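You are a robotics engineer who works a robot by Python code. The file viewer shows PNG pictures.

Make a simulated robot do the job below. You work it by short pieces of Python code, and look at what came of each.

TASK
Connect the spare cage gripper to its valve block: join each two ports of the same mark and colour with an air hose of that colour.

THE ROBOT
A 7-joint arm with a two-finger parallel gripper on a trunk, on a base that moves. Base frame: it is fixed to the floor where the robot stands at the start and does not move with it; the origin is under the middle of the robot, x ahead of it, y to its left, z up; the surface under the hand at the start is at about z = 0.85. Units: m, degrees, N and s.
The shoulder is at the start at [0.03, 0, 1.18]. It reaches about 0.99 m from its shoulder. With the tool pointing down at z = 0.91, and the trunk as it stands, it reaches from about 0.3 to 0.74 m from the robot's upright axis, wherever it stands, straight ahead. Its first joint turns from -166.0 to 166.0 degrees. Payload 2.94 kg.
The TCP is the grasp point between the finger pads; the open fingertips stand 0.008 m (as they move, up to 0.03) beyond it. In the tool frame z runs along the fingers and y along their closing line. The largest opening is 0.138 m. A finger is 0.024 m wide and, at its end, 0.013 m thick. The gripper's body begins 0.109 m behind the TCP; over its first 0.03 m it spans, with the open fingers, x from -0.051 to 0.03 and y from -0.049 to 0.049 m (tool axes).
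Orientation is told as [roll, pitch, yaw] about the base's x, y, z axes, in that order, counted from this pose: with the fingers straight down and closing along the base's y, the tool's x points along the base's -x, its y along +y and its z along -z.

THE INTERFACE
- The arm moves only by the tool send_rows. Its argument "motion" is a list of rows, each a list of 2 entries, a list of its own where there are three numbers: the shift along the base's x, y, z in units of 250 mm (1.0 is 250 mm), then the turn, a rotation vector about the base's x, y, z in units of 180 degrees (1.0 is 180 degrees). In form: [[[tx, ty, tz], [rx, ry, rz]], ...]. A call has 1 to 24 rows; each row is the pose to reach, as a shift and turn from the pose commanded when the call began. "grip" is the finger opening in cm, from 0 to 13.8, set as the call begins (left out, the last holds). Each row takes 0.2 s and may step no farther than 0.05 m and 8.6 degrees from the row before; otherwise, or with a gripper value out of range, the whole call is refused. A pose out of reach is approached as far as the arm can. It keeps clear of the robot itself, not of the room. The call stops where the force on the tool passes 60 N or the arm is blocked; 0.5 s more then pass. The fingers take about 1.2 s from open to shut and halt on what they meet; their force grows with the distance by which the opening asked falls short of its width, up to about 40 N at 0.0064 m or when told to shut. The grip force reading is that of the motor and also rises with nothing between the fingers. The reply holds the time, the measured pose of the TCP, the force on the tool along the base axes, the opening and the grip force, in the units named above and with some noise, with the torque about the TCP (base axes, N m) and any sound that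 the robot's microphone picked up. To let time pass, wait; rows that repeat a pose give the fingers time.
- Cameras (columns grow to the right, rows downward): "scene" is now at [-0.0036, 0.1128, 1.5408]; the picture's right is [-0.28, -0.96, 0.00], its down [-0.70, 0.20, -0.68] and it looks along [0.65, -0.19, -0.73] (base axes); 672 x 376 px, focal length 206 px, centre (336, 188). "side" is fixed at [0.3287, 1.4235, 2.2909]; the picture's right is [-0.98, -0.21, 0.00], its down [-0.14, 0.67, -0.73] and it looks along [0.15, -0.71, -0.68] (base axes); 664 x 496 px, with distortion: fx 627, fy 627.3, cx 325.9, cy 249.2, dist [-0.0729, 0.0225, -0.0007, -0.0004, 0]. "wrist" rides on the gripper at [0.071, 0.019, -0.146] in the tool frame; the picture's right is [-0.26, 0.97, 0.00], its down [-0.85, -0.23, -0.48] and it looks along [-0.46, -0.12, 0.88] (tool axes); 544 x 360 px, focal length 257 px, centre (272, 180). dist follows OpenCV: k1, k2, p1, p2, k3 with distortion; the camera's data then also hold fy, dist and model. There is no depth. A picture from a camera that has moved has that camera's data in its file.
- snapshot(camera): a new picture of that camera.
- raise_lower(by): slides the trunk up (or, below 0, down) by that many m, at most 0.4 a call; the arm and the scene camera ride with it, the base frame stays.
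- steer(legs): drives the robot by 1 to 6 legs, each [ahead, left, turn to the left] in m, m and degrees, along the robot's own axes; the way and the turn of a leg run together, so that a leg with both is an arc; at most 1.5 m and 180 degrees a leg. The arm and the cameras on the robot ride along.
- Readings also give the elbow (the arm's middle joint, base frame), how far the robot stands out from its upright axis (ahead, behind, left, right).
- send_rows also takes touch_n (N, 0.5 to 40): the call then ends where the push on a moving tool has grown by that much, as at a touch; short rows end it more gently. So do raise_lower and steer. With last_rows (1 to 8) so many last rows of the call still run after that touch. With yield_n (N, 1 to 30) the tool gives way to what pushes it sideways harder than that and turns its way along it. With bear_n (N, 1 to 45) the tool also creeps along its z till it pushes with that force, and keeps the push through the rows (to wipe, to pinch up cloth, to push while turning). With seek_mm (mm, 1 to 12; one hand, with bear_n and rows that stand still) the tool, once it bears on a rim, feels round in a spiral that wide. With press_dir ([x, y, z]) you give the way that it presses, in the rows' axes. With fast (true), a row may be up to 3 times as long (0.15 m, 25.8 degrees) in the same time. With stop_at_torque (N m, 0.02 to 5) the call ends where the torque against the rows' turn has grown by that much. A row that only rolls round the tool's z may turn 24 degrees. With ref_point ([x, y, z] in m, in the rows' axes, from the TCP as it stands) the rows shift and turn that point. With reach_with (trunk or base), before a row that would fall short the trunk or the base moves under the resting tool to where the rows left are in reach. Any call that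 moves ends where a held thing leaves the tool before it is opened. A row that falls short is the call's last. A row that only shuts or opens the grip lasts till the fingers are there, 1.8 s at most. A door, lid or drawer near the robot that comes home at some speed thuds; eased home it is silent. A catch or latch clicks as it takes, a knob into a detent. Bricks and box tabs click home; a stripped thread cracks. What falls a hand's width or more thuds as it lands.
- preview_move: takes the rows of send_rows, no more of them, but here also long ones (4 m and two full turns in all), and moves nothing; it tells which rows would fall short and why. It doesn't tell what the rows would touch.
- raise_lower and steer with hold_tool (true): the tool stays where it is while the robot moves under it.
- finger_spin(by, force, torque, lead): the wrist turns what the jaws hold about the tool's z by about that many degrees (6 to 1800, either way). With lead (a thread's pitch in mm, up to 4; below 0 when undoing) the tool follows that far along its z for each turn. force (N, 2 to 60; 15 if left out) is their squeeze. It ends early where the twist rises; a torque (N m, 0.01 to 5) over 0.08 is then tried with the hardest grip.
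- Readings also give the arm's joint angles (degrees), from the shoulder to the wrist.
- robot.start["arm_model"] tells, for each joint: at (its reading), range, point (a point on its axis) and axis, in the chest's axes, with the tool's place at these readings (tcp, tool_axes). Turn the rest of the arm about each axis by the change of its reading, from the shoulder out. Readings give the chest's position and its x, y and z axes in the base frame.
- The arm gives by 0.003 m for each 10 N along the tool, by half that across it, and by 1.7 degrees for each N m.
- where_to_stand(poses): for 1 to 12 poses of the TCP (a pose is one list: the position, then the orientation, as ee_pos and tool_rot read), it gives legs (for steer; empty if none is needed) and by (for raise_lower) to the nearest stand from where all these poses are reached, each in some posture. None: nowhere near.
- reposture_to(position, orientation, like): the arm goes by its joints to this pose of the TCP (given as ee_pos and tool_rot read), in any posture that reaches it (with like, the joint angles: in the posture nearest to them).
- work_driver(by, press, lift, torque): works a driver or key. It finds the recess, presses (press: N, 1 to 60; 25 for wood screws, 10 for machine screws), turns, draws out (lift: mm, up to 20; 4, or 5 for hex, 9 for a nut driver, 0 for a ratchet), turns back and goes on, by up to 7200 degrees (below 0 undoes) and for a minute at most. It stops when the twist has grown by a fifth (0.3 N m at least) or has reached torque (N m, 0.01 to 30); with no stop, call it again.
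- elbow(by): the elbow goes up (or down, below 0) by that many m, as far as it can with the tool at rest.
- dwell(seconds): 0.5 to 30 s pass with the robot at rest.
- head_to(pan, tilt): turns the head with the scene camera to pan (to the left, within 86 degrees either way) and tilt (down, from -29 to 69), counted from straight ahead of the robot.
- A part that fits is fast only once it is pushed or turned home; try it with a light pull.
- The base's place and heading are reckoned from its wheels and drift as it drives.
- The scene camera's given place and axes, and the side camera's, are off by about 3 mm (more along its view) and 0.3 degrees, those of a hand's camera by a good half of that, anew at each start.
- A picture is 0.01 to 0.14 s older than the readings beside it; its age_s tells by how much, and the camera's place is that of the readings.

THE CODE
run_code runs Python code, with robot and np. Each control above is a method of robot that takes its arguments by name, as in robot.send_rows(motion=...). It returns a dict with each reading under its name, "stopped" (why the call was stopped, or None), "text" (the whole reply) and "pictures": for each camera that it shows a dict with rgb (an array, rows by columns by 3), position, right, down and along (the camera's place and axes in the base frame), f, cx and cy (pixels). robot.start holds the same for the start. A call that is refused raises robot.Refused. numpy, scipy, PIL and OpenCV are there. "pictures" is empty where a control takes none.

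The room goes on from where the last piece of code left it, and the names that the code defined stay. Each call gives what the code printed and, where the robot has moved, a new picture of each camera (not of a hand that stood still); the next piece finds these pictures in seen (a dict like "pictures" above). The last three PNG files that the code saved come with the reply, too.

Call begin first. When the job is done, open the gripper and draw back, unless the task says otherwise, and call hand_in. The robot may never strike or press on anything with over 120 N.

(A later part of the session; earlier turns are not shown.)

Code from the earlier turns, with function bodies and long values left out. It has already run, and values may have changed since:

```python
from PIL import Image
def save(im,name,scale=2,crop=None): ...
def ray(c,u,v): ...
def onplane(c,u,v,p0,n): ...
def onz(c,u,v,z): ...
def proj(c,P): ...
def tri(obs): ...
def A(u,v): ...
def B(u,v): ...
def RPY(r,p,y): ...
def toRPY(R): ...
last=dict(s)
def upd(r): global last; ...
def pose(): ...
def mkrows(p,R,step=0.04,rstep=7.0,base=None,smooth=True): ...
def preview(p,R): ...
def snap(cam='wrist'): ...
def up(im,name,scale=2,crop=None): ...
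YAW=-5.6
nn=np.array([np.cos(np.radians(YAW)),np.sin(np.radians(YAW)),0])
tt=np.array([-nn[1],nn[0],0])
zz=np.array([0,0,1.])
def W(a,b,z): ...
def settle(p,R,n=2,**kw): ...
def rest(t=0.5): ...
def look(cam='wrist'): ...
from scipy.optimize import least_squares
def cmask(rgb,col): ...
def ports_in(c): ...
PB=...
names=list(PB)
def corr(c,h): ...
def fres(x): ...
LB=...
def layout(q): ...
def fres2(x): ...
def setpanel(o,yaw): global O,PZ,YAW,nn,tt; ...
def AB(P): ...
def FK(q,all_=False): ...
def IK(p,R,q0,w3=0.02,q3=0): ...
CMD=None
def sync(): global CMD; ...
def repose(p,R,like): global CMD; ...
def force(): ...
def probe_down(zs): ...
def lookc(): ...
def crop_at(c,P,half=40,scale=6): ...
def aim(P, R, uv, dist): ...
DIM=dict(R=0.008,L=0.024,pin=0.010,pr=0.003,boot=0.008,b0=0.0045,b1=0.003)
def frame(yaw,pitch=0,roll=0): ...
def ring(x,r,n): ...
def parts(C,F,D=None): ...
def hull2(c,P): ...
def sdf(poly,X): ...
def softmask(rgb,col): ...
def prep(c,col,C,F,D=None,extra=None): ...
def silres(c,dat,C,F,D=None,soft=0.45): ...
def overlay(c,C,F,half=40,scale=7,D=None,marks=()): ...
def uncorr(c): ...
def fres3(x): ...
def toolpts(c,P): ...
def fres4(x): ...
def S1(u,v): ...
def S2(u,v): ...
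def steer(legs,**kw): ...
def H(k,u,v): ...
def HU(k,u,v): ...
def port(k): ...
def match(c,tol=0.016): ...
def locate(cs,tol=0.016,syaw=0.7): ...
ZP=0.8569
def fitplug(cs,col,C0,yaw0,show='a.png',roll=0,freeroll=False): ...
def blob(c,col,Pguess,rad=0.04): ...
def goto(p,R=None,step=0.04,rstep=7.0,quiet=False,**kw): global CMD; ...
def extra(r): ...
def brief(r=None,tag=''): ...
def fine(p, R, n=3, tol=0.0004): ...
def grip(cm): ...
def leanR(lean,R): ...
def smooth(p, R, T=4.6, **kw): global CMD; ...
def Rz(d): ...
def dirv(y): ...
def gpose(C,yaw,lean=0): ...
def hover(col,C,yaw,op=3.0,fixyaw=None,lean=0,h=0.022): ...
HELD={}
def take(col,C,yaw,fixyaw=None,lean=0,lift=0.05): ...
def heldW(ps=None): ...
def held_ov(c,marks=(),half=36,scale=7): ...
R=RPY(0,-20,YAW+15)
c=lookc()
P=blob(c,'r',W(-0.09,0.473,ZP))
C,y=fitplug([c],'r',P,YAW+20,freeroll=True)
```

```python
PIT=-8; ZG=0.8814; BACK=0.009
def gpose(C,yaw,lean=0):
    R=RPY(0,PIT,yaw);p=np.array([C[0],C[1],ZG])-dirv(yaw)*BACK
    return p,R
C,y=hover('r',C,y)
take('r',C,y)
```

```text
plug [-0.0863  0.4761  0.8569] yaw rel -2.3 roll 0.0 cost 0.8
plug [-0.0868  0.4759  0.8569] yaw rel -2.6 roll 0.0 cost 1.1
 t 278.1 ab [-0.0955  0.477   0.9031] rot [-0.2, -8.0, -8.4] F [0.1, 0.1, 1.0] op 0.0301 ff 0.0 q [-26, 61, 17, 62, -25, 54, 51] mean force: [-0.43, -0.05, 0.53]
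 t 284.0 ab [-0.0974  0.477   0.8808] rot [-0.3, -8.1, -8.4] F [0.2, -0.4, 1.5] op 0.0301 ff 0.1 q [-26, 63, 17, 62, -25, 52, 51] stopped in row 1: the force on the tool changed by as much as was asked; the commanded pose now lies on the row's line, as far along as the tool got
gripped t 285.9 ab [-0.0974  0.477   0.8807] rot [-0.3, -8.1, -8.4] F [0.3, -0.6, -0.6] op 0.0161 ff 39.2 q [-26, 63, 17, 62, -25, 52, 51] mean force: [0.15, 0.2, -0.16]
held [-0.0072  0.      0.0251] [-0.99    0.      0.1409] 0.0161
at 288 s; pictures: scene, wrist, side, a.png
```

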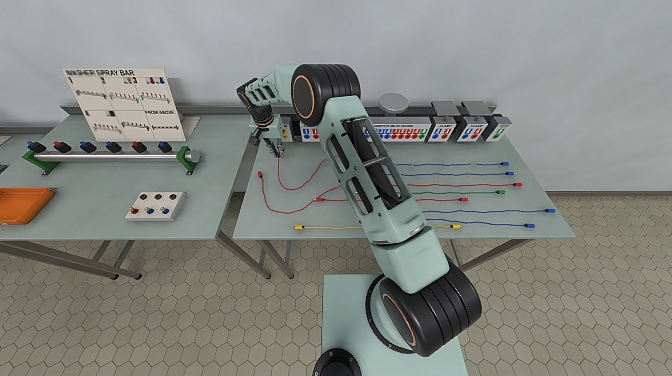

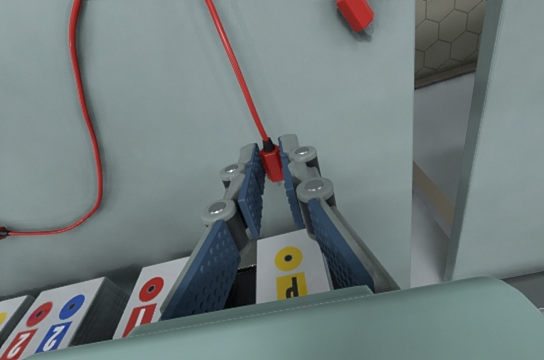

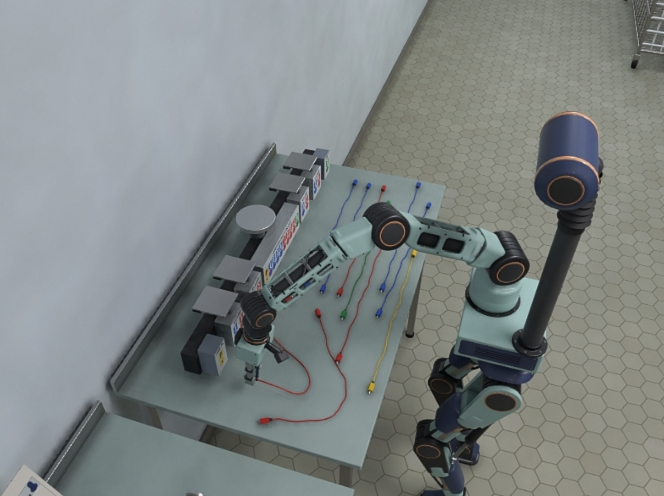

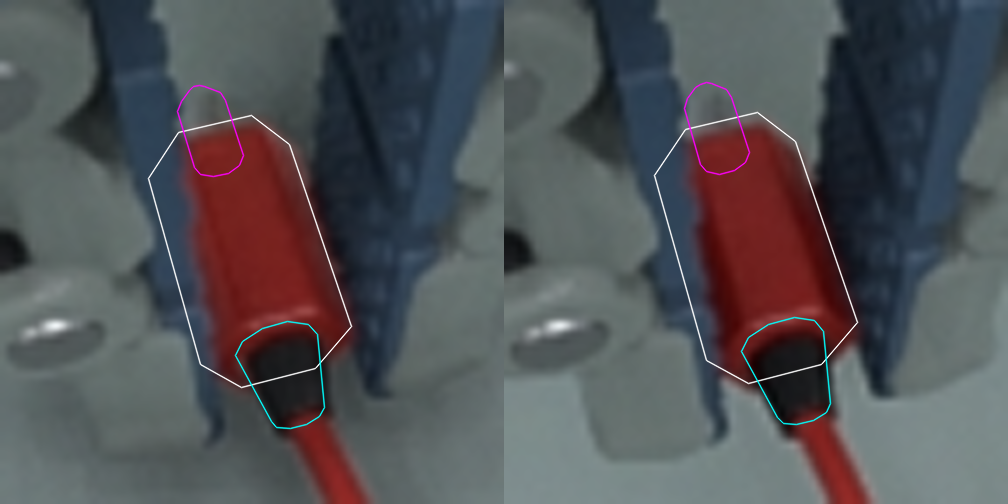

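```python
TIP=DIM['L']/2+DIM['pin']
def ipose(k,gap,db=0,dz=0):
    R=np.stack([nn,tt,zz],1)@HELD['F'].T
    Cw=port(k)-nn*(gap+TIP)+tt*db+zz*dz
    return Cw-R@HELD['C'],R
def tipAB(k):
    C,F=heldW(); t=C+F[:,0]*TIP; d=t-port(k)
    return np.array([d@nn,d@tt,d[2]])*1000
def show_port(c,k,name='a.png'):
    C,F=heldW(c['pose'])
    Image.fromarray(overlay(c,C,F,half=60,scale=5,marks=[port(k)])[::-1,::-1]).save(name)
def approach(k,gap=0.022):
    p,R=ipose(k,0.05); t=preview(*ipose(k,-0.015))['text']
    if 'every' not in t: print(t); raise RuntimeError('reach')
    r=goto(p,R,step=0.02,rstep=5,quiet=True)
    if r['stopped']: raise RuntimeError('stopped')
    c=lookc(); locate([c],tol=0.012)
    p,R=ipose(k,gap); r=goto(p,R,step=0.006,quiet=True,touch_n=4)
    c=lookc(); print([m[0] for m in match(c,0.01)],'tip',tipAB(k)); brief(); show_port(c,k)
    return c
c=approach('c1r')
```

```text
locate ['c2r', 'vb1', 'vb2', 'vb3', 'air', 'vP'] d [0.0012 0.0015 0.0643] rms 0.35
['c2r', 'c2b', 'vb1', 'vb2', 'air', 'vP'] tip [-21.8795  -0.8082  -0.0768]
 t 292.7 ab [-0.0541  0.3242  0.9486] rot [0.2, -8.2, -6.1] F [0.2, 0.5, -0.3] op 0.0161 ff 39.9 q [-9, 51, 19, 74, -24, 50, 35] mean force: [0.08, 0.44, 0.04]
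at 293 s; pictures: scene, wrist, side, a.png
```

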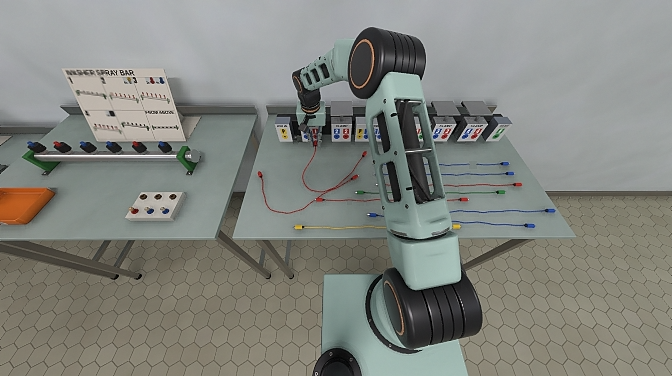

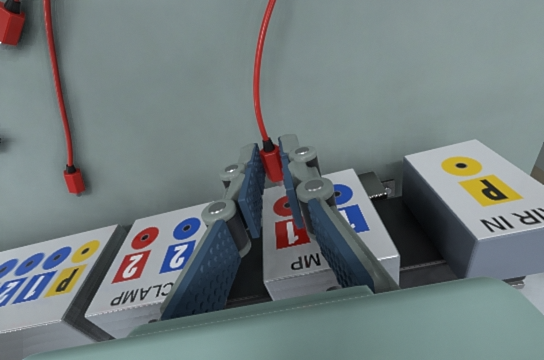

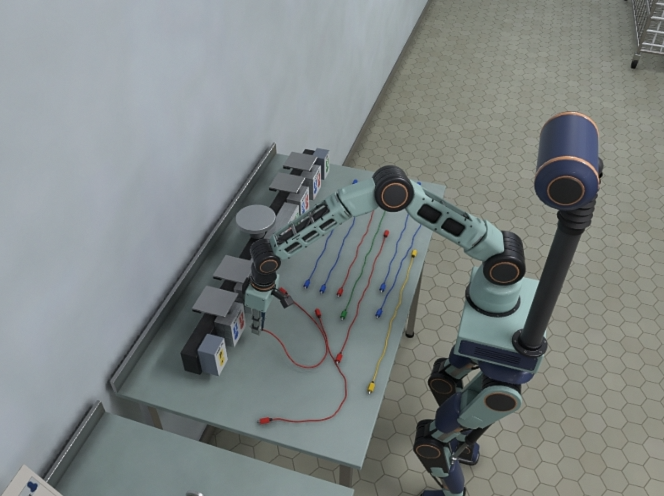

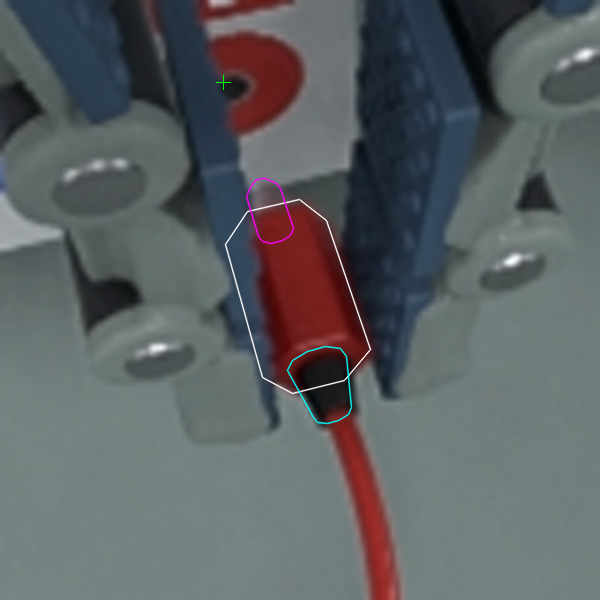

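```python
k='c1r'
def align(k,gap=0.004,db=0,dz=0,n=4):
    p,R=ipose(k,gap,db,dz)
    r=goto(p,R,step=0.005,quiet=True,touch_n=3)
    for i in range(n):
        rest();sync();e=tipAB(k)-np.array([0,db,dz])*1000
        if np.hypot(e[1],e[2])<0.5: break
        if i<n-1: goto(CMD[0]+(p-CMD[0])*0.8,R,quiet=True)
    print('aligned',tipAB(k))
align(k,0.005,db=-0.0005)
c=lookc();show_port(c,k,'a.png')
r=goto(CMD[0]+nn*0.016,step=0.002,touch_n=4); rest(); print(tipAB(k)); brief()
c=lookc();show_port(c,k,'b.png')
```

```text
aligned [-3.8997 -0.6434 -0.0768]
 t 296.5 ab [-0.0293  0.3252  0.9488] rot [0.4, -8.0, -5.9] F [1.3, 1.8, 0.1] op 0.0161 ff 40.1 q [-9, 55, 20, 66, -23, 54, 33] stopped in row 5: the force on the tool changed by as much as was asked; the commanded pose now lies on the row's line, as far along as the tool got
[2.7594 0.4708 0.0116]
 t 297.1 ab [-0.0293  0.3252  0.9488] rot [0.4, -8.0, -5.9] F [1.2, 3.1, 0.0] op 0.0161 ff 39.9 q [-9, 55, 20, 66, -23, 54, 33] mean force: [0.9, 2.6, -0.52]
at 298 s; pictures: scene, wrist, side, a.png, b.png
```

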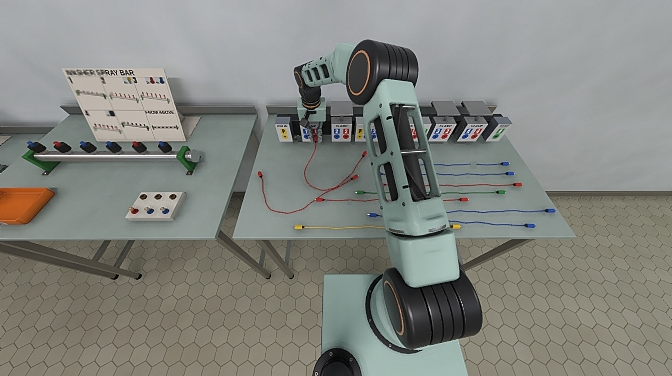

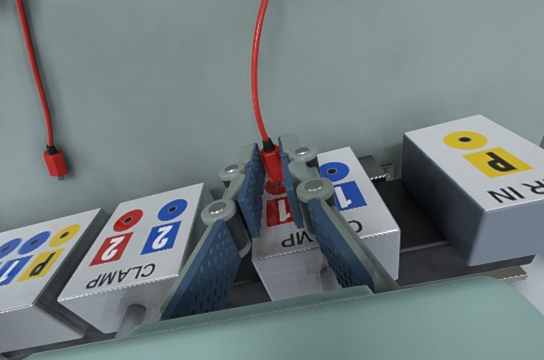

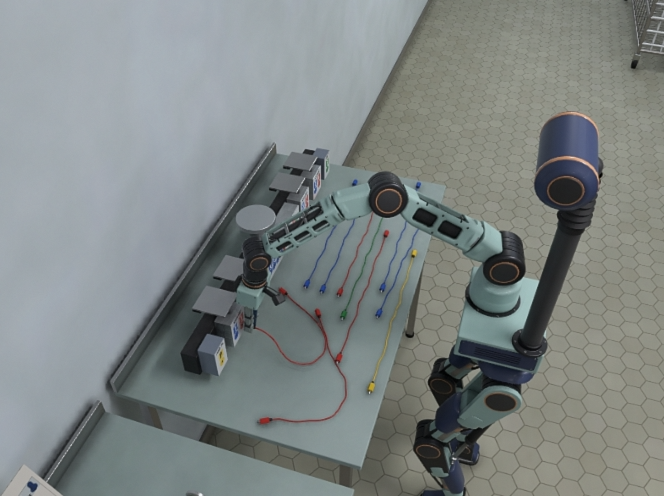

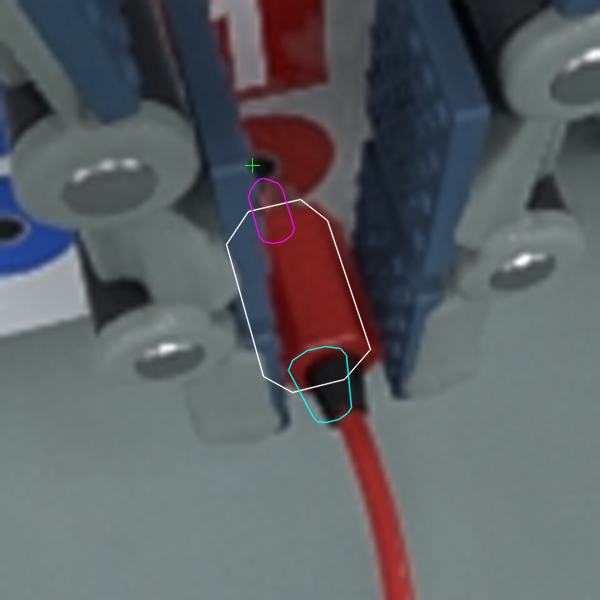

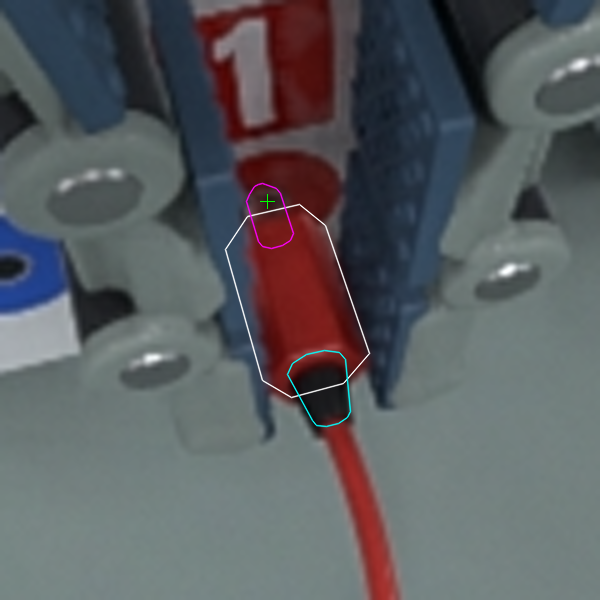

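```python
def FAB():
    r=last; f=np.array(r.get('mean force',r['force']),float); return np.array([f@nn,f@tt,f[2]])
def step(d,**kw):
    r=goto(CMD[0]+d,quiet=True,**kw); e=[x for x in extra(r) if 'mean' not in x]; r2=rest(); e+=[x for x in extra(r2) if 'mean' not in x]
    print('tip',tipAB(k).round(1),'F',FAB().round(1),'op',last['opening'],*e)
sync()
step(nn*0.002+tt*0.0007)
for i in range(8):
    step(nn*0.002)
    if FAB()[0]<-16: break
c=lookc();show_port(c,k,'b.png')
```

```text
tip [2.8 0.4 0.1] F [-1.5  2.4  0.8] op 0.0161
tip [ 3.2  1.2 -0.4] F [-4.1  1.6  1.4] op 0.0161
tip [4.7 0.5 0.3] F [-6.1  1.6  1.3] op 0.0161
tip [6.  1.5 0.2] F [-8.6  1.   1.6] op 0.0161
tip [ 6.6  1.2 -0.7] F [-11.3   0.9   1.8] op 0.0161
tip [8.5 0.7 0.7] F [-9.7  1.   1.4] op 0.0161
tip [ 9.5  0.3 -0. ] F [-10.8   0.4   2. ] op 0.0161 heard: snap
!! off by [-0.0089  0.0001  0.0005]
tip [9.5 0.3 0. ] F [-13.2   0.4   2.4] op 0.0161
!! off by [-0.0108  0.0003  0.0006]
tip [9.6 0.3 0.1] F [-17.2   0.2   3. ] op 0.0161
at 307 s; pictures: scene, wrist, side, b.png
```

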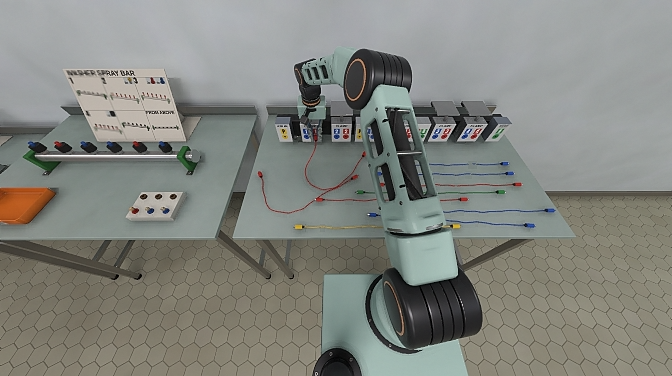

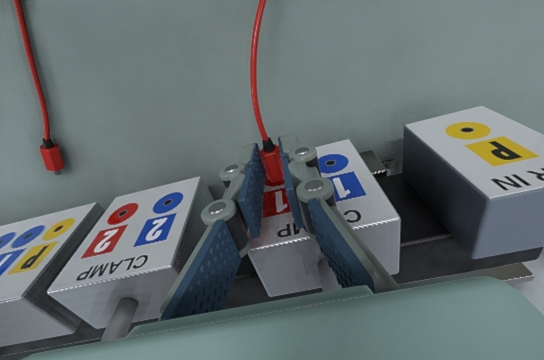

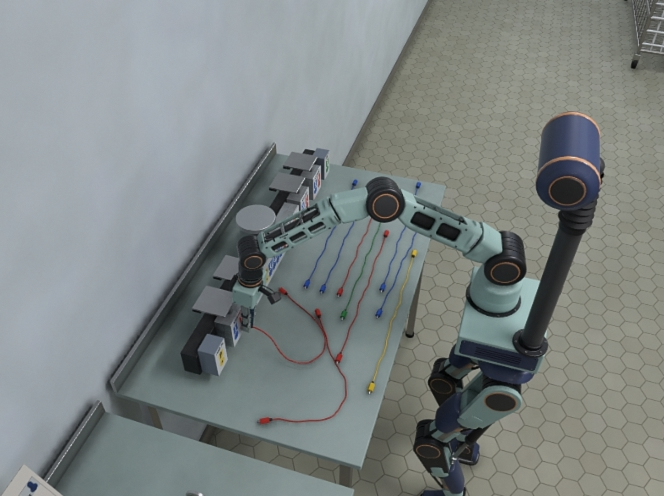

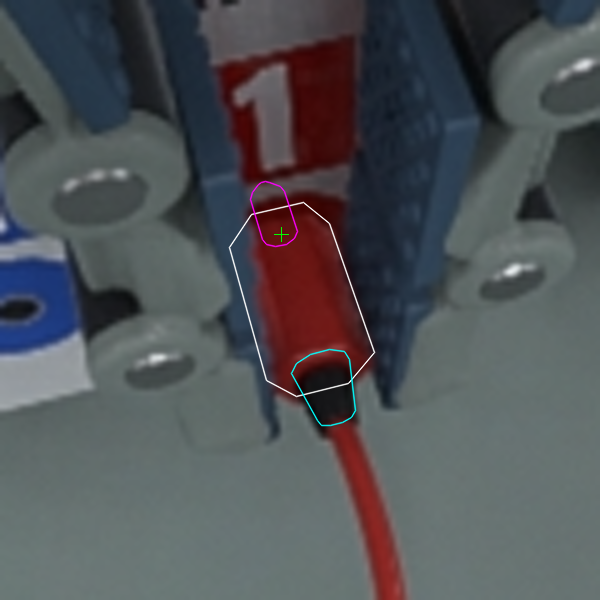

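```python
step(-nn*0.0105)
step(-nn*0.003)
step(nn*0.0025)
grip(2.6);rest();brief()
goto(CMD[0]+zz*0.03-nn*0.006,step=0.01,quiet=True)
goto(W(-0.07,0.30,0.98),RPY(0,-15,YAW),grip=6)
c=lookc(); up(c,'a.png',4,(160,60,400,260))
```

```text
tip [9.6 0.3 0.2] F [ 2.2  2.6 -0.2] op 0.0161
tip [9.6 0.3 0.1] F [ 5.8  3.2 -1. ] op 0.0161
tip [9.6 0.3 0.1] F [2.3 2.6 0.4] op 0.0161
 t 310.7 ab [-0.0239  0.3258  0.9493] rot [0.1, -8.2, -6.2] F [-0.2, 0.5, 0.0] op 0.0256 ff 0.1 q [-10, 56, 19, 64, -23, 54, 32] mean force: [-0.36, -0.29, 0.1]
 t 312.8 ab [-0.0716  0.2987  0.9797] rot [-0.1, -15.2, -6.1] F [-0.1, -0.5, 0.2] op 0.0598 ff 0.1 q [-9, 40, 16, 89, -26, 39, 39]
at 313 s; pictures: scene, wrist, side, a.png
```

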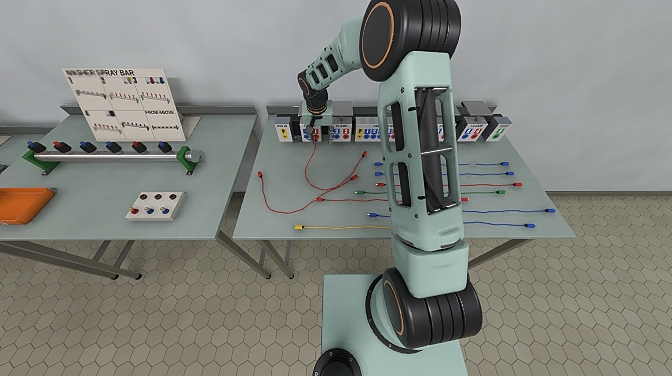

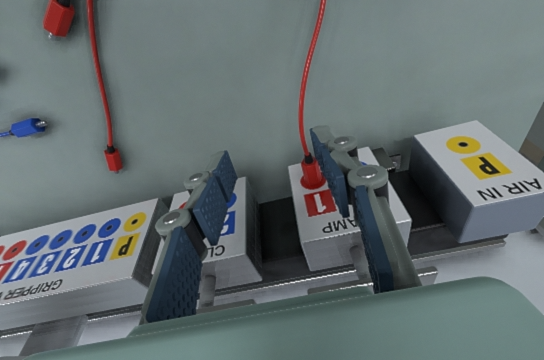

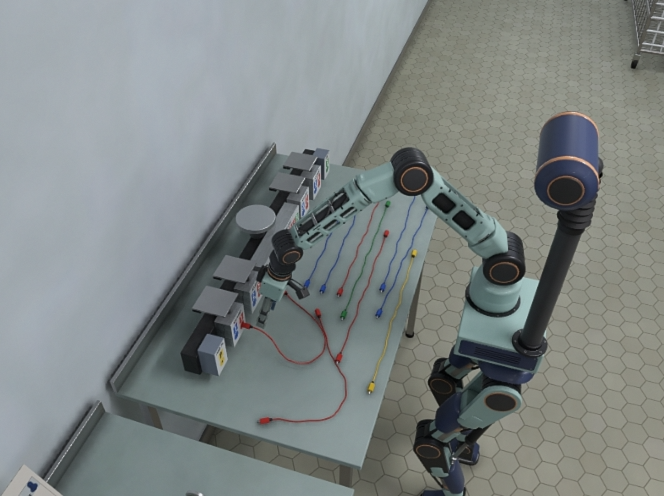

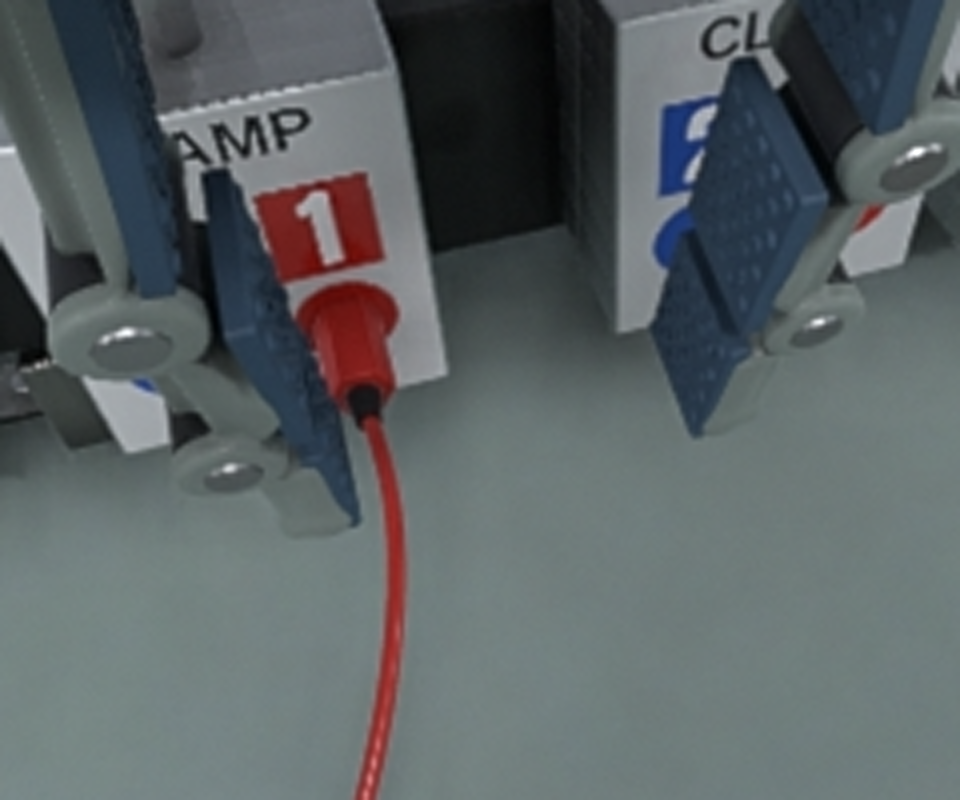

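```python
DONE=['c1r']
def locate_near(cs,k,tol=0.012):
    ob=[(c,m,u,v) for c in cs for m,u,v in match(c,tol) if m not in DONE]
    if not ob: print('no ports'); return
    o0=port(k);y0=YAW
    def f(x):
        y=np.radians(y0+x[2]);t=np.array([-np.sin(y),np.cos(y),0]);o=o0+[x[0],x[1],0]
        return np.r_[np.ravel([(proj(c,o+(LB[m]-LB[k])*t)-[u,v])/(0.3+8*abs(LB[m]-LB[k])) for c,m,u,v in ob]),x[0]/0.01,x[1]/0.01,x[2]/0.2]
    so=least_squares(f,np.zeros(3),loss='soft_l1',x_scale=[.001,.001,.1])
    y=np.radians(y0+so.x[2]);t=np.array([-np.sin(y),np.cos(y),0])
    setpanel(o0+[so.x[0],so.x[1],0]-LB[k]*t,y0+so.x[2])
    print('locate',[m for c,m,u,v in ob],'d',(so.x*[1000,1000,1]).round(2))
def side_of(k):
    # +1: free side is +b, -1: free side is -b, 0: no close neighbour
    nb=[LB[m]-LB[k] for m in DONE if 0<abs(LB[m]-LB[k])<0.045]
    if not nb: return 0,1.0
    if len(nb)>1: print('two neighbours'); return 0,0.03
    return -np.sign(nb[0]),abs(nb[0])
def approach(k):
    sd,d=side_of(k)
    t=preview(*ipose(k,-0.02))['text']
    if 'every' not in t: print(t); raise RuntimeError('reach')
    p,R=ipose(k,0.035,db=0.004,dz=0.012)
    r=goto(p,R,step=0.02,rstep=5,quiet=True)
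    if r['stopped']: raise RuntimeError('stopped')
    c1=lookc(); locate([c1],tol=0.014)
    p,R=ipose(k,0.02,db=0.005); r=goto(p,R,step=0.006,quiet=True,touch_n=3)
    if r['stopped']: raise RuntimeError('touch')
    c=lookc(); locate_near([c],k); print('tip',tipAB(k)); show_port(c,k,'b.png')
    return c
def push(k_,fmax=19):
    global k
    k=k_; snapd=False; log=[]
    sync()
    for i in range(16):
        f=FAB(); e=tipAB(k)
        corrv=(tt*np.clip(f[1],-3,3)+zz*0)*0.0003 if e[0]>2 and abs(f[1])>1.5 else 0
        r=goto(CMD[0]+nn*0.002+corrv,quiet=True); ex=extra(r); r2=rest(); ex+=extra(r2)
        ex=[x for x in ex if 'mean' not in x]
        e=tipAB(k);f=FAB();log.append(f"{e[0]:.1f}/{f[0]:.0f}"+(str(ex) if ex else ''))
        if any('snap' in x for x in ex): snapd=True
        if snapd and f[0]<-12: break
        if f[0]<-fmax or (e[0]<2.0 and f[0]<-7) or r['stopped']: break
    print('push',' '.join(log),'tip',e.round(1),'F',f.round(1))
    return snapd
def unload():
    global CMD
    for i in range(2):
        d=(pose()[0]-CMD[0]); goto(CMD[0]+d,quiet=True); rest()
def release(k):
    sd,d=side_of(k)
    d0=tipAB(k)[0]
    unload(); f0=FAB()
    goto(CMD[0]-nn*0.003,quiet=True); rest(); f1=FAB(); d1=tipAB(k)[0]
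    goto(CMD[0]+nn*0.0035,quiet=True); rest()
    print('pull test F',f1.round(1),'depth',round(d0,1),'->',round(d1,1))
    if d0-d1>1.0: raise RuntimeError('came out')
    if d<0.035:
        goto(CMD[0]+tt*sd*0.0015,quiet=True); grip(2.0)
    else: grip(2.2)
    rest(); print('open',last['opening'],FAB().round(1))
    r=goto(CMD[0]+zz*0.025-nn*0.004,step=0.005,quiet=True,touch_n=6)
    if r['stopped']: raise RuntimeError('caught')
    goto(CMD[0]+zz*0.03-nn*0.04,step=0.015,quiet=True)
    DONE.append(k)
def insert(k):
    sd,d=side_of(k)
    if d<0.035:
        align(k,0.014,db=sd*0.0012)
        r=goto(CMD[0]+nn*0.009,step=0.002,quiet=True,touch_n=3)
        if r['stopped']: raise RuntimeError('touch on the way')
        align(k,0.004,db=sd*0.0003)
    else: align(k,0.004)
    if not push(k):
        c=lookc();show_port(c,k,'b.png'); raise RuntimeError('no snap')
    release(k)
def pick(col,a,b,yrel,op=3.0):
    C=W(a,b,ZP); C,y=hover(col,C,YAW+yrel,op); take(col,C,y)
import builtins
goto(W(-0.12,0.06,1.0),RPY(0,-8,YAW+90),grip=3.0,quiet=True)
pick('b',-0.0995,0.057,90)
```

```text
plug [-0.1004  0.0587  0.8569] yaw rel 90.6 roll 0.0 cost 0.9
plug [-0.1005  0.0588  0.8569] yaw rel 90.5 roll 0.0 cost 1.0
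 t 320.1 ab [-0.1018  0.0477  0.9028] rot [-0.2, -8.0, 84.3] F [0.1, 0.2, -0.1] op 0.0295 ff 0.1 q [37, 57, 44, 86, -36, 52, -75] mean force: [-0.29, 0.36, -0.26]
gripped t 325.8 ab [-0.101   0.0494  0.8804] rot [0.2, -8.1, 84.9] F [-0.6, 0.4, 0.5] op 0.0161 ff 39.5 q [37, 60, 44, 85, -38, 52, -75] mean force: [0.13, 0.06, -0.19]
held [-0.006   0.      0.0246] [-0.99    0.      0.1409] 0.0161
at 328 s; pictures: scene, wrist, side, a.png
```

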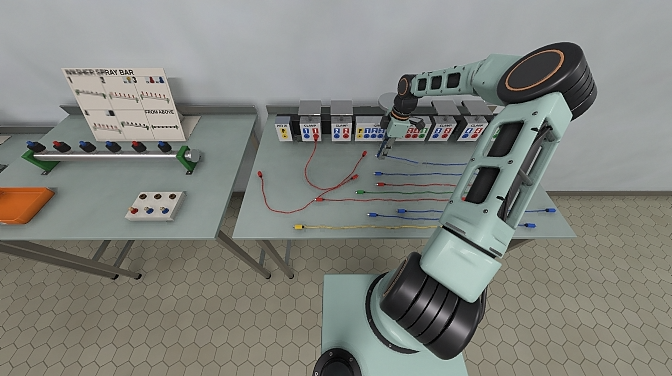

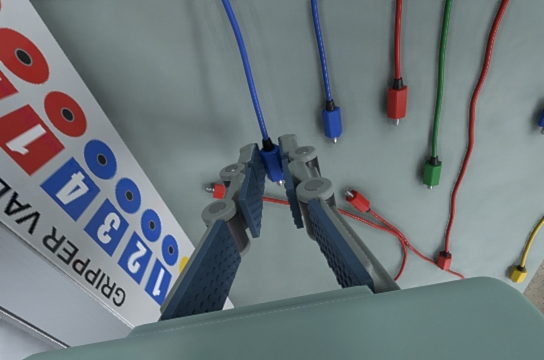

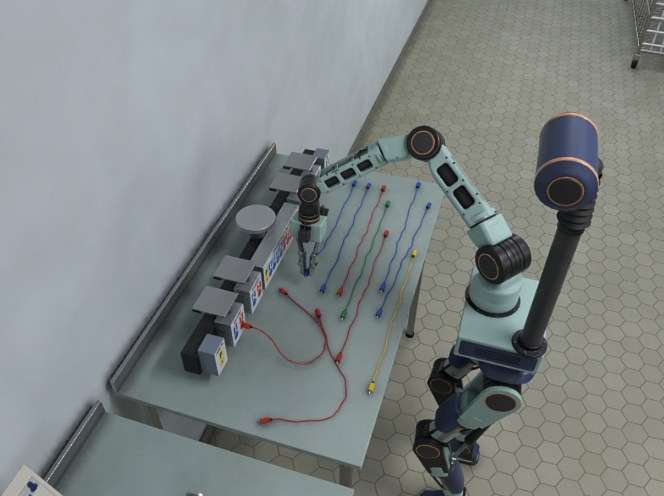

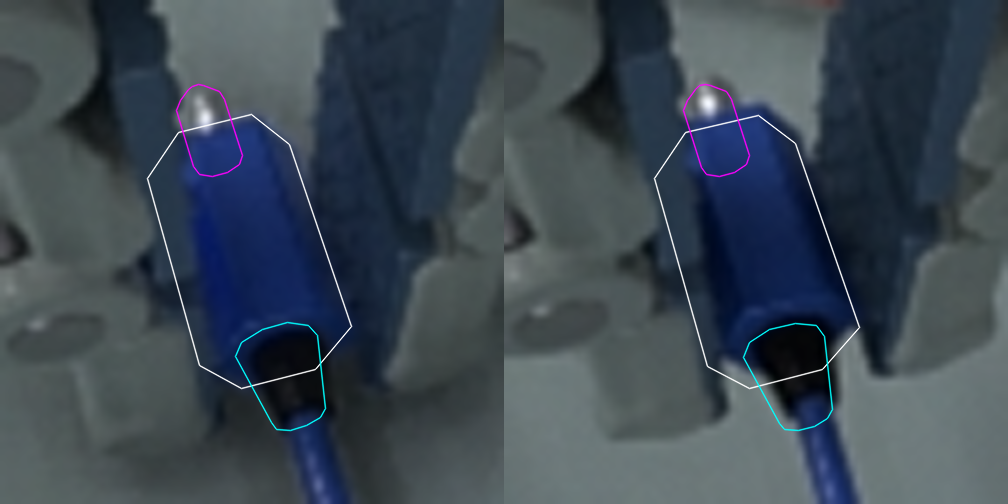

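```python
goto(W(-0.10,0.05,0.96),RPY(0,-8,YAW),step=0.02,rstep=5,quiet=True)
c=approach('vb3')
insert('vb3')
```

```text
locate ['c2r', 'vr2', 'vr3', 'vr4', 'c3r', 'c2b', 'vb1', 'c3b', 'vR', 'vP'] d [-0.      0.0005  0.0204] rms 0.25
locate ['c2r', 'vr2', 'vr3', 'vr4', 'vb1', 'c3b', 'vR', 'vP'] d [0.43 0.26 0.02]
tip [-20.3863   5.2629   0.0812]
aligned [-4.9284 -0.9608 -0.5188]
push -2.8/-0 -1.2/-0 0.5/-2 1.5/-4 2.9/-6 3.8/-9 4.3/-11 6.6/-14 10.0/-10['heard: snap'] 10.3/-13 tip [10.3 -0.8 -0.4] F [-13.1   0.8   1.3]
pull test F [ 5.1  0.2 -2.1] depth 10.3 -> 10.4
open 0.0223 [-0.2 -0.1 -0. ]
at 358 s; pictures: scene, wrist, side, b.png
```

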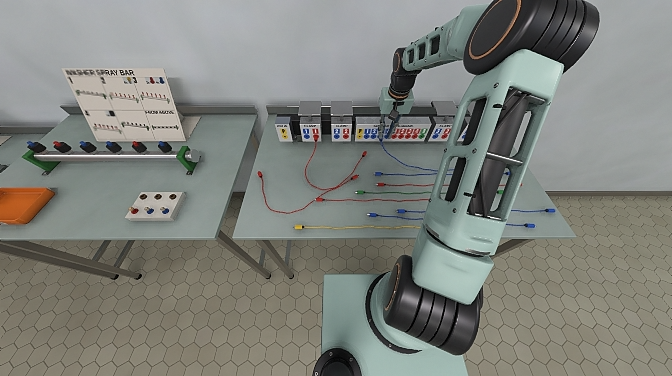

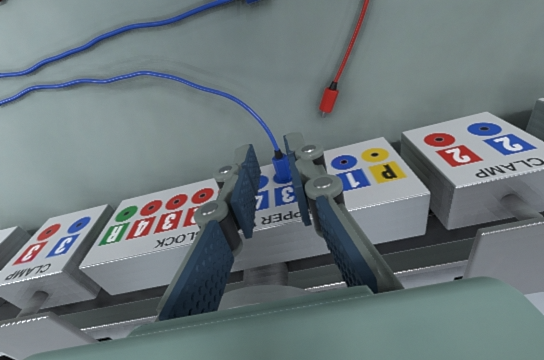

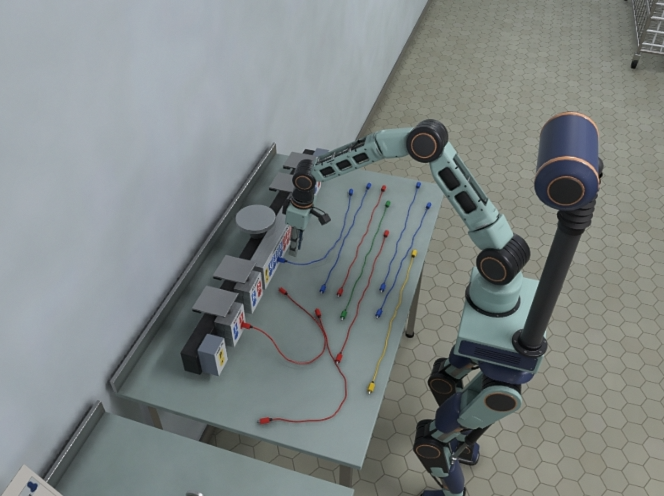

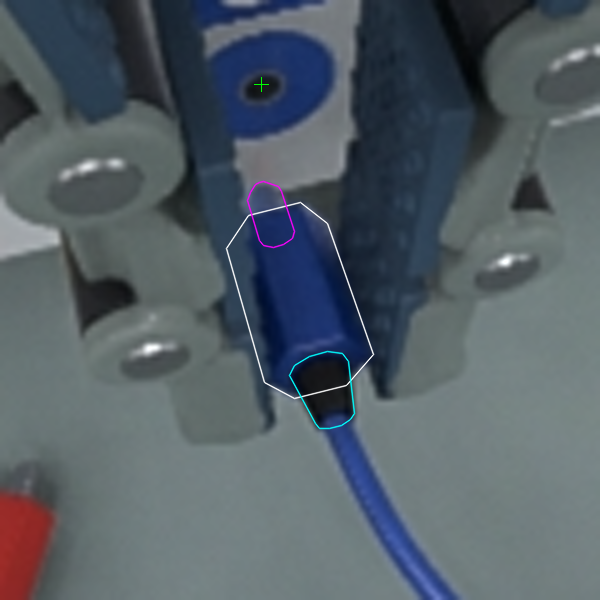

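```python
goto(W(-0.15,0.05,1.0),RPY(0,-8,YAW+90),grip=3.0,quiet=True)
pick('b',-0.1543,0.062,90)
goto(W(-0.14,0.03,0.97),RPY(0,-8,YAW+60),step=0.02,rstep=5,quiet=True)
goto(W(-0.10,0.015,0.97),RPY(0,-8,YAW),step=0.02,rstep=5,quiet=True)
c=approach('vb4')
```

```text
plug [-0.1553  0.063   0.8569] yaw rel 90.2 roll 0.0 cost 0.8
plug [-0.1553  0.063   0.8569] yaw rel 90.2 roll 0.0 cost 0.9
 t 364.6 ab [-0.1548  0.055   0.9036] rot [-0.2, -7.9, 84.3] F [0.6, -0.3, -0.1] op 0.0303 ff 0.1 q [40, 50, 43, 99, -35, 45, -73] mean force: [-0.45, -0.16, 0.01]
gripped t 372.2 ab [-0.1559  0.0551  0.8809] rot [0.2, -7.8, 84.4] F [0.4, -0.7, -0.2] op 0.0155 ff 39.6 q [40, 53, 42, 99, -38, 44, -72] mean force: [-0.02, -0.4, 0.02]
held [-0.0045  0.      0.0248] [-0.9907  0.      0.1357] 0.0155
locate ['c2r', 'vr3', 'vr4', 'c3r', 'vb1', 'vb2', 'c3b', 'vR', 'vP'] d [-0.0007 -0.0009 -0.0756] rms 0.24
locate ['c2r', 'vr3', 'vr4', 'c3r', 'vb1', 'vb2', 'c3b', 'vR', 'vP'] d [-0.26  0.08  0.09]
tip [-18.7745   5.0696   0.4239]
at 382 s; pictures: scene, wrist, side, a.png, b.png
```

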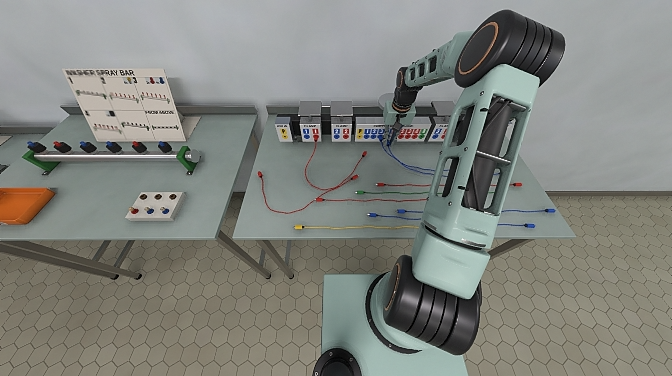

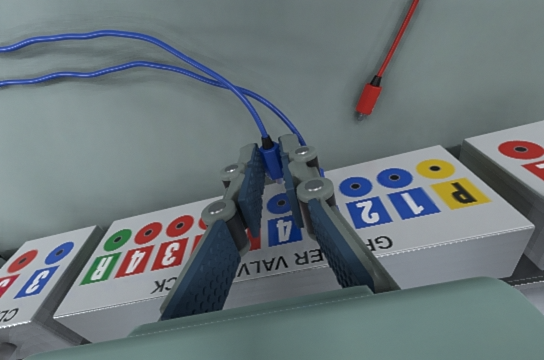

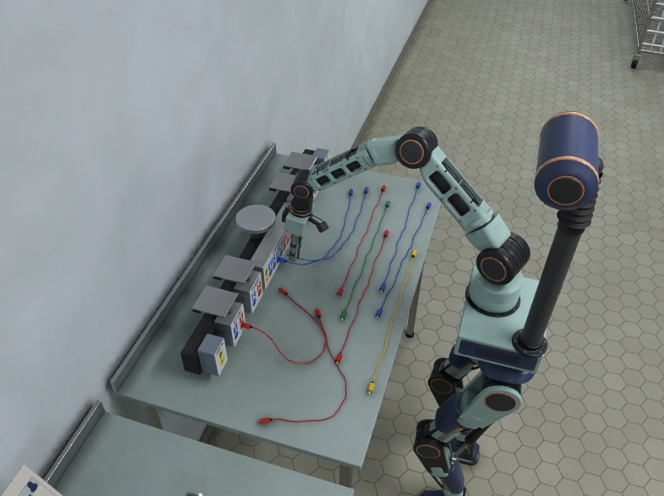

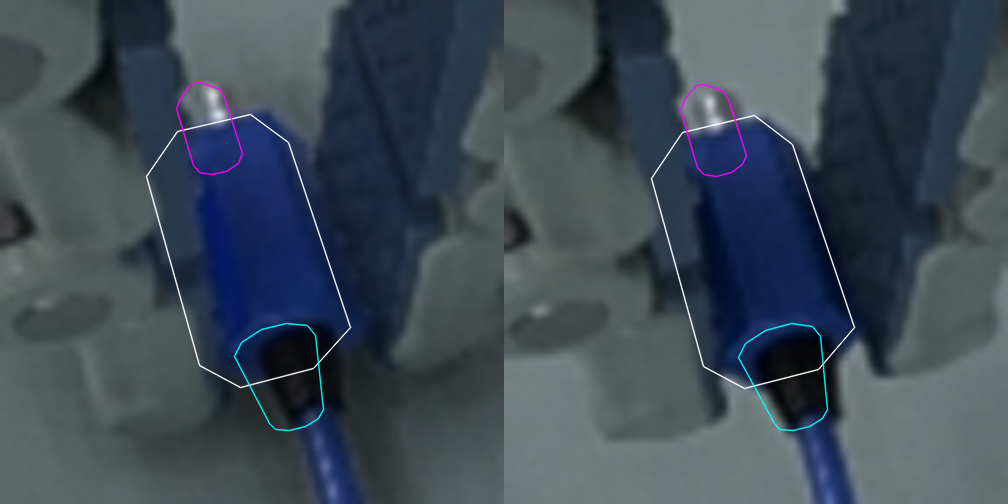

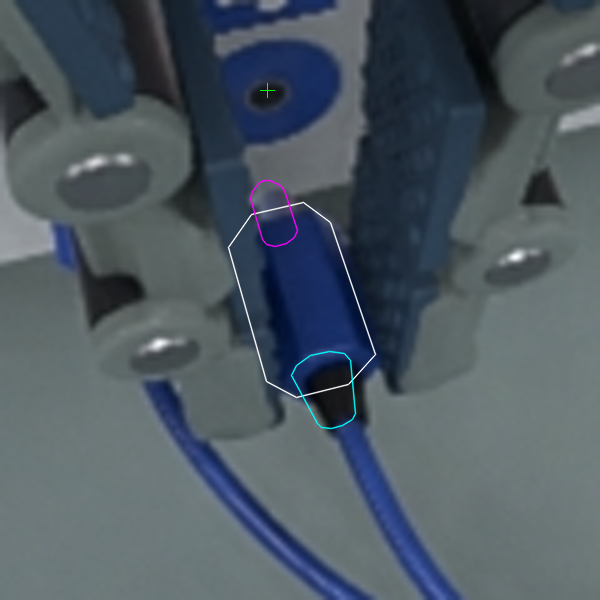

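```python
goto(*ipose('vb4',0.019,db=-0.001),quiet=True)
insert('vb4')
c=lookc(); up(c,'a.png',4,(180,80,380,240))
```

```text
aligned [-13.28    -1.3997   0.3239]
aligned [-4.1183 -0.1909  0.2196]
push -1.9/-0 0.1/-0 3.2/-2 2.5/-4 3.8/-7 4.2/-9 5.1/-10 5.9/-13 8.6/-10['heard: snap'] 9.0/-13 tip [9. 1. 0.] F [-13.3   1.4   4.2]
pull test F [ 4.8 -3.5  0.3] depth 9.0 -> 9.1
open 0.0195 [-0.4 -0.7 -0.4]
at 409 s; pictures: scene, wrist, side, a.png
```

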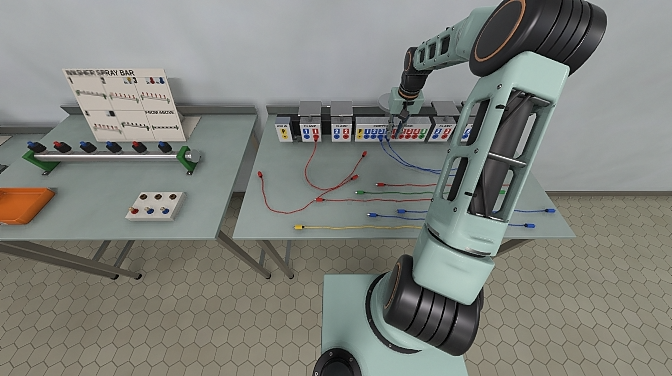

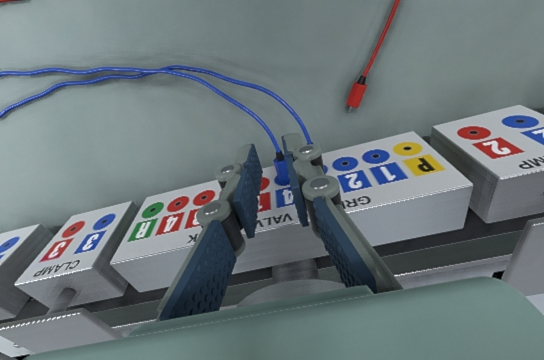

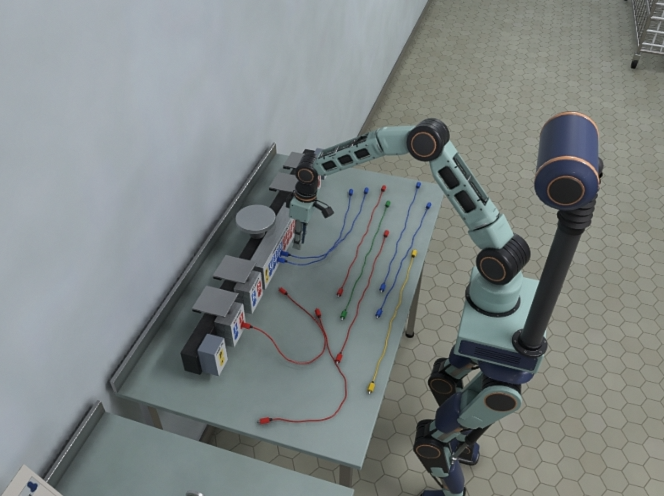

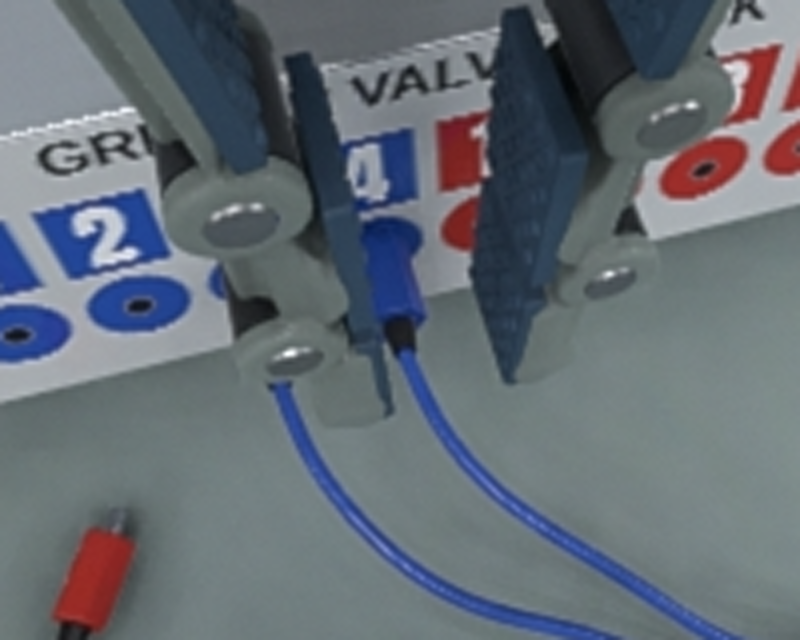

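```python
def approach(k):
    sd,d=side_of(k); ob=0.004 if (sd>=0 and d>0.031 or sd>0) else -0.001
    t=preview(*ipose(k,-0.02))['text']
    if 'every' not in t: print(t); raise RuntimeError('reach')
    p,R=ipose(k,0.035,db=ob,dz=0.015)
    r=goto(p,R,step=0.02,rstep=5,quiet=True)
    if r['stopped']: raise RuntimeError('stopped')
    c1=lookc(); locate([c1],tol=0.014)
    p,R=ipose(k,0.02,db=ob); r=goto(p,R,step=0.006,quiet=True,touch_n=3)
    if r['stopped']: raise RuntimeError('touch')
    c=lookc(); locate_near([c],k); print('tip',tipAB(k)); show_port(c,k,'b.png')
    return c
def match(c,tol=0.016):
    out=[]
    for col,x,y,ox,oy,d in ports_in(c):
        P=onz(c,ox,oy,PZ)
        ks=[k for k in names if PB[k][0]==col]
        k=min(ks,key=lambda k:np.linalg.norm(port(k)-P))
        if np.linalg.norm(port(k)-P)<tol and k not in DONE: out.append((k,ox,oy))
    return out
def px2plug(c,col,uvC,uvTip,show=None):
    P=onz(c,*uvC,ZP);Q=onz(c,*uvTip,ZP);y=np.degrees(np.arctan2(*(Q-P)[[1,0]]))
    return fitplug([c],col,P,y,show=show,freeroll=True)
C,y=px2plug(c,'r',(356,96),(350,113))
goto(np.r_[C[:2]-dirv(y)[:2]*0.03,0.99],RPY(0,-8,y),grip=3.0,quiet=True)
C,y=hover('r',C,y); take('r',C,y)
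```

```text
plug [-0.0393  0.1092  0.8569] yaw rel -26.6 roll 3.1 cost 0.6
plug [-0.0402  0.1098  0.8569] yaw rel -26.7 roll 0.0 cost 1.1
plug [-0.0398  0.1097  0.8569] yaw rel -27.0 roll 0.0 cost 2.0
 t 413.5 ab [-0.0466  0.1143  0.9033] rot [-0.2, -8.0, -32.2] F [0.1, 0.6, 0.2] op 0.0295 ff 0.0 q [4, 50, 11, 83, -19, 41, 42] mean force: [-0.13, -0.01, 0.12]
gripped t 420.1 ab [-0.0483  0.1127  0.8802] rot [0.4, -8.1, -32.9] F [0.1, -1.0, 1.4] op 0.0158 ff 39.9 q [4, 52, 10, 83, -19, 38, 42] mean force: [-0.35, -0.77, 1.06]
held [-0.0056  0.      0.0243] [-0.99    0.      0.1409] 0.0158
at 422 s; pictures: scene, wrist, side, a.png
```

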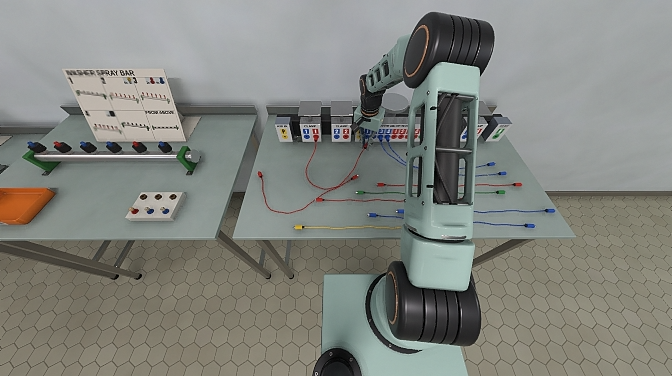

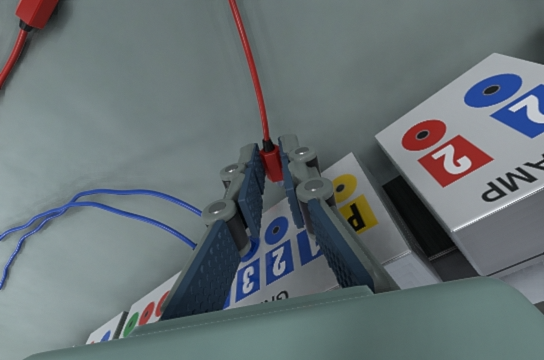

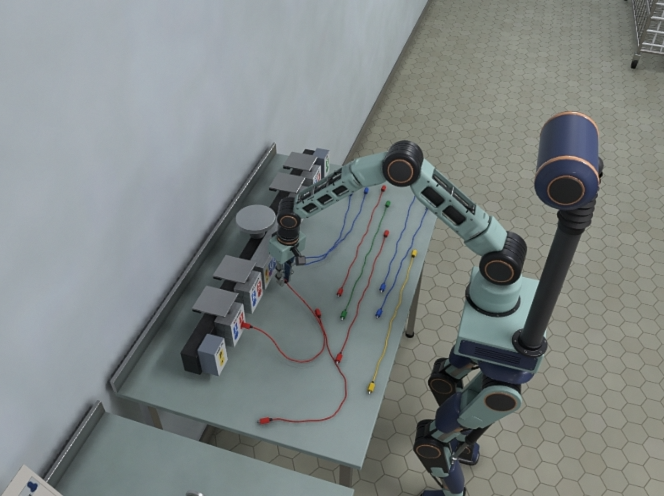

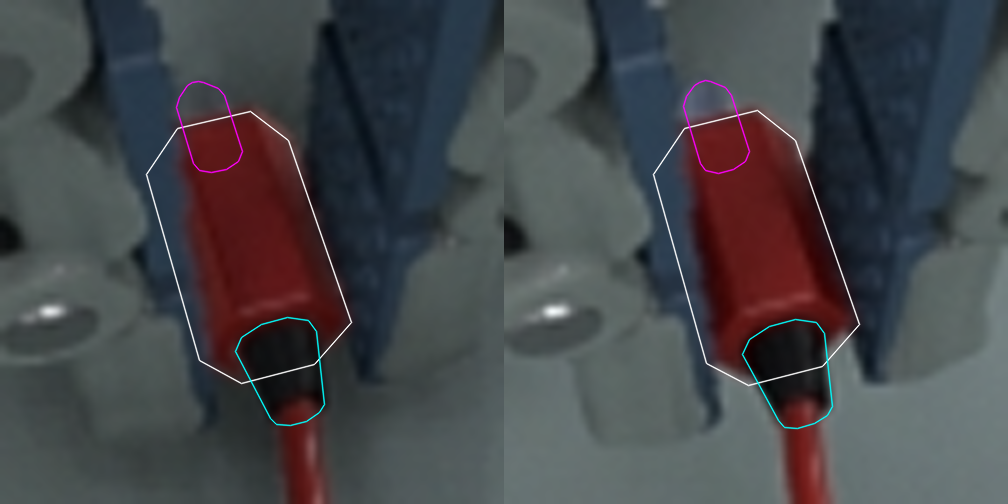

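```python
goto(W(-0.075,0.10,0.99),RPY(0,-8,YAW-10),step=0.015,rstep=5,quiet=True)
goto(W(-0.075,-0.016,0.99),RPY(0,-8,YAW),step=0.015,rstep=5,quiet=True)
c=approach('vr1')
insert('vr1')
goto(W(-0.15,0.12,1.05),RPY(0,0,YAW),grip=6,quiet=True); c=lookc()
```

```text
locate ['c3r', 'vb1', 'vb2', 'c3b', 'vR', 'vP'] d [ 0.0002 -0.0005 -0.1459] rms 0.39
locate ['vr4', 'c3r', 'vb1', 'vb2', 'c3b', 'vR', 'vP'] d [-0.76  1.4  -0.05]
tip [-18.2525  -1.8482   0.0099]
aligned [-15.0062  -2.9644  -1.0228]
aligned [-3.3345  1.0632  0.9639]
push -2.4/0 -0.3/-0 0.6/-2 2.2/-4 2.9/-6 5.1/-8 5.4/-10 6.1/-13 10.1/-10['heard: snap'] 10.4/-12 tip [10.4 -0.3 -0.2] F [-12.4   0.3   1.4]
pull test F [ 5.4  2.6 -1.5] depth 10.4 -> 10.4
open 0.0205 [-0.1 -0.7  0.6]
at 459 s; pictures: scene, wrist, side, b.png
```

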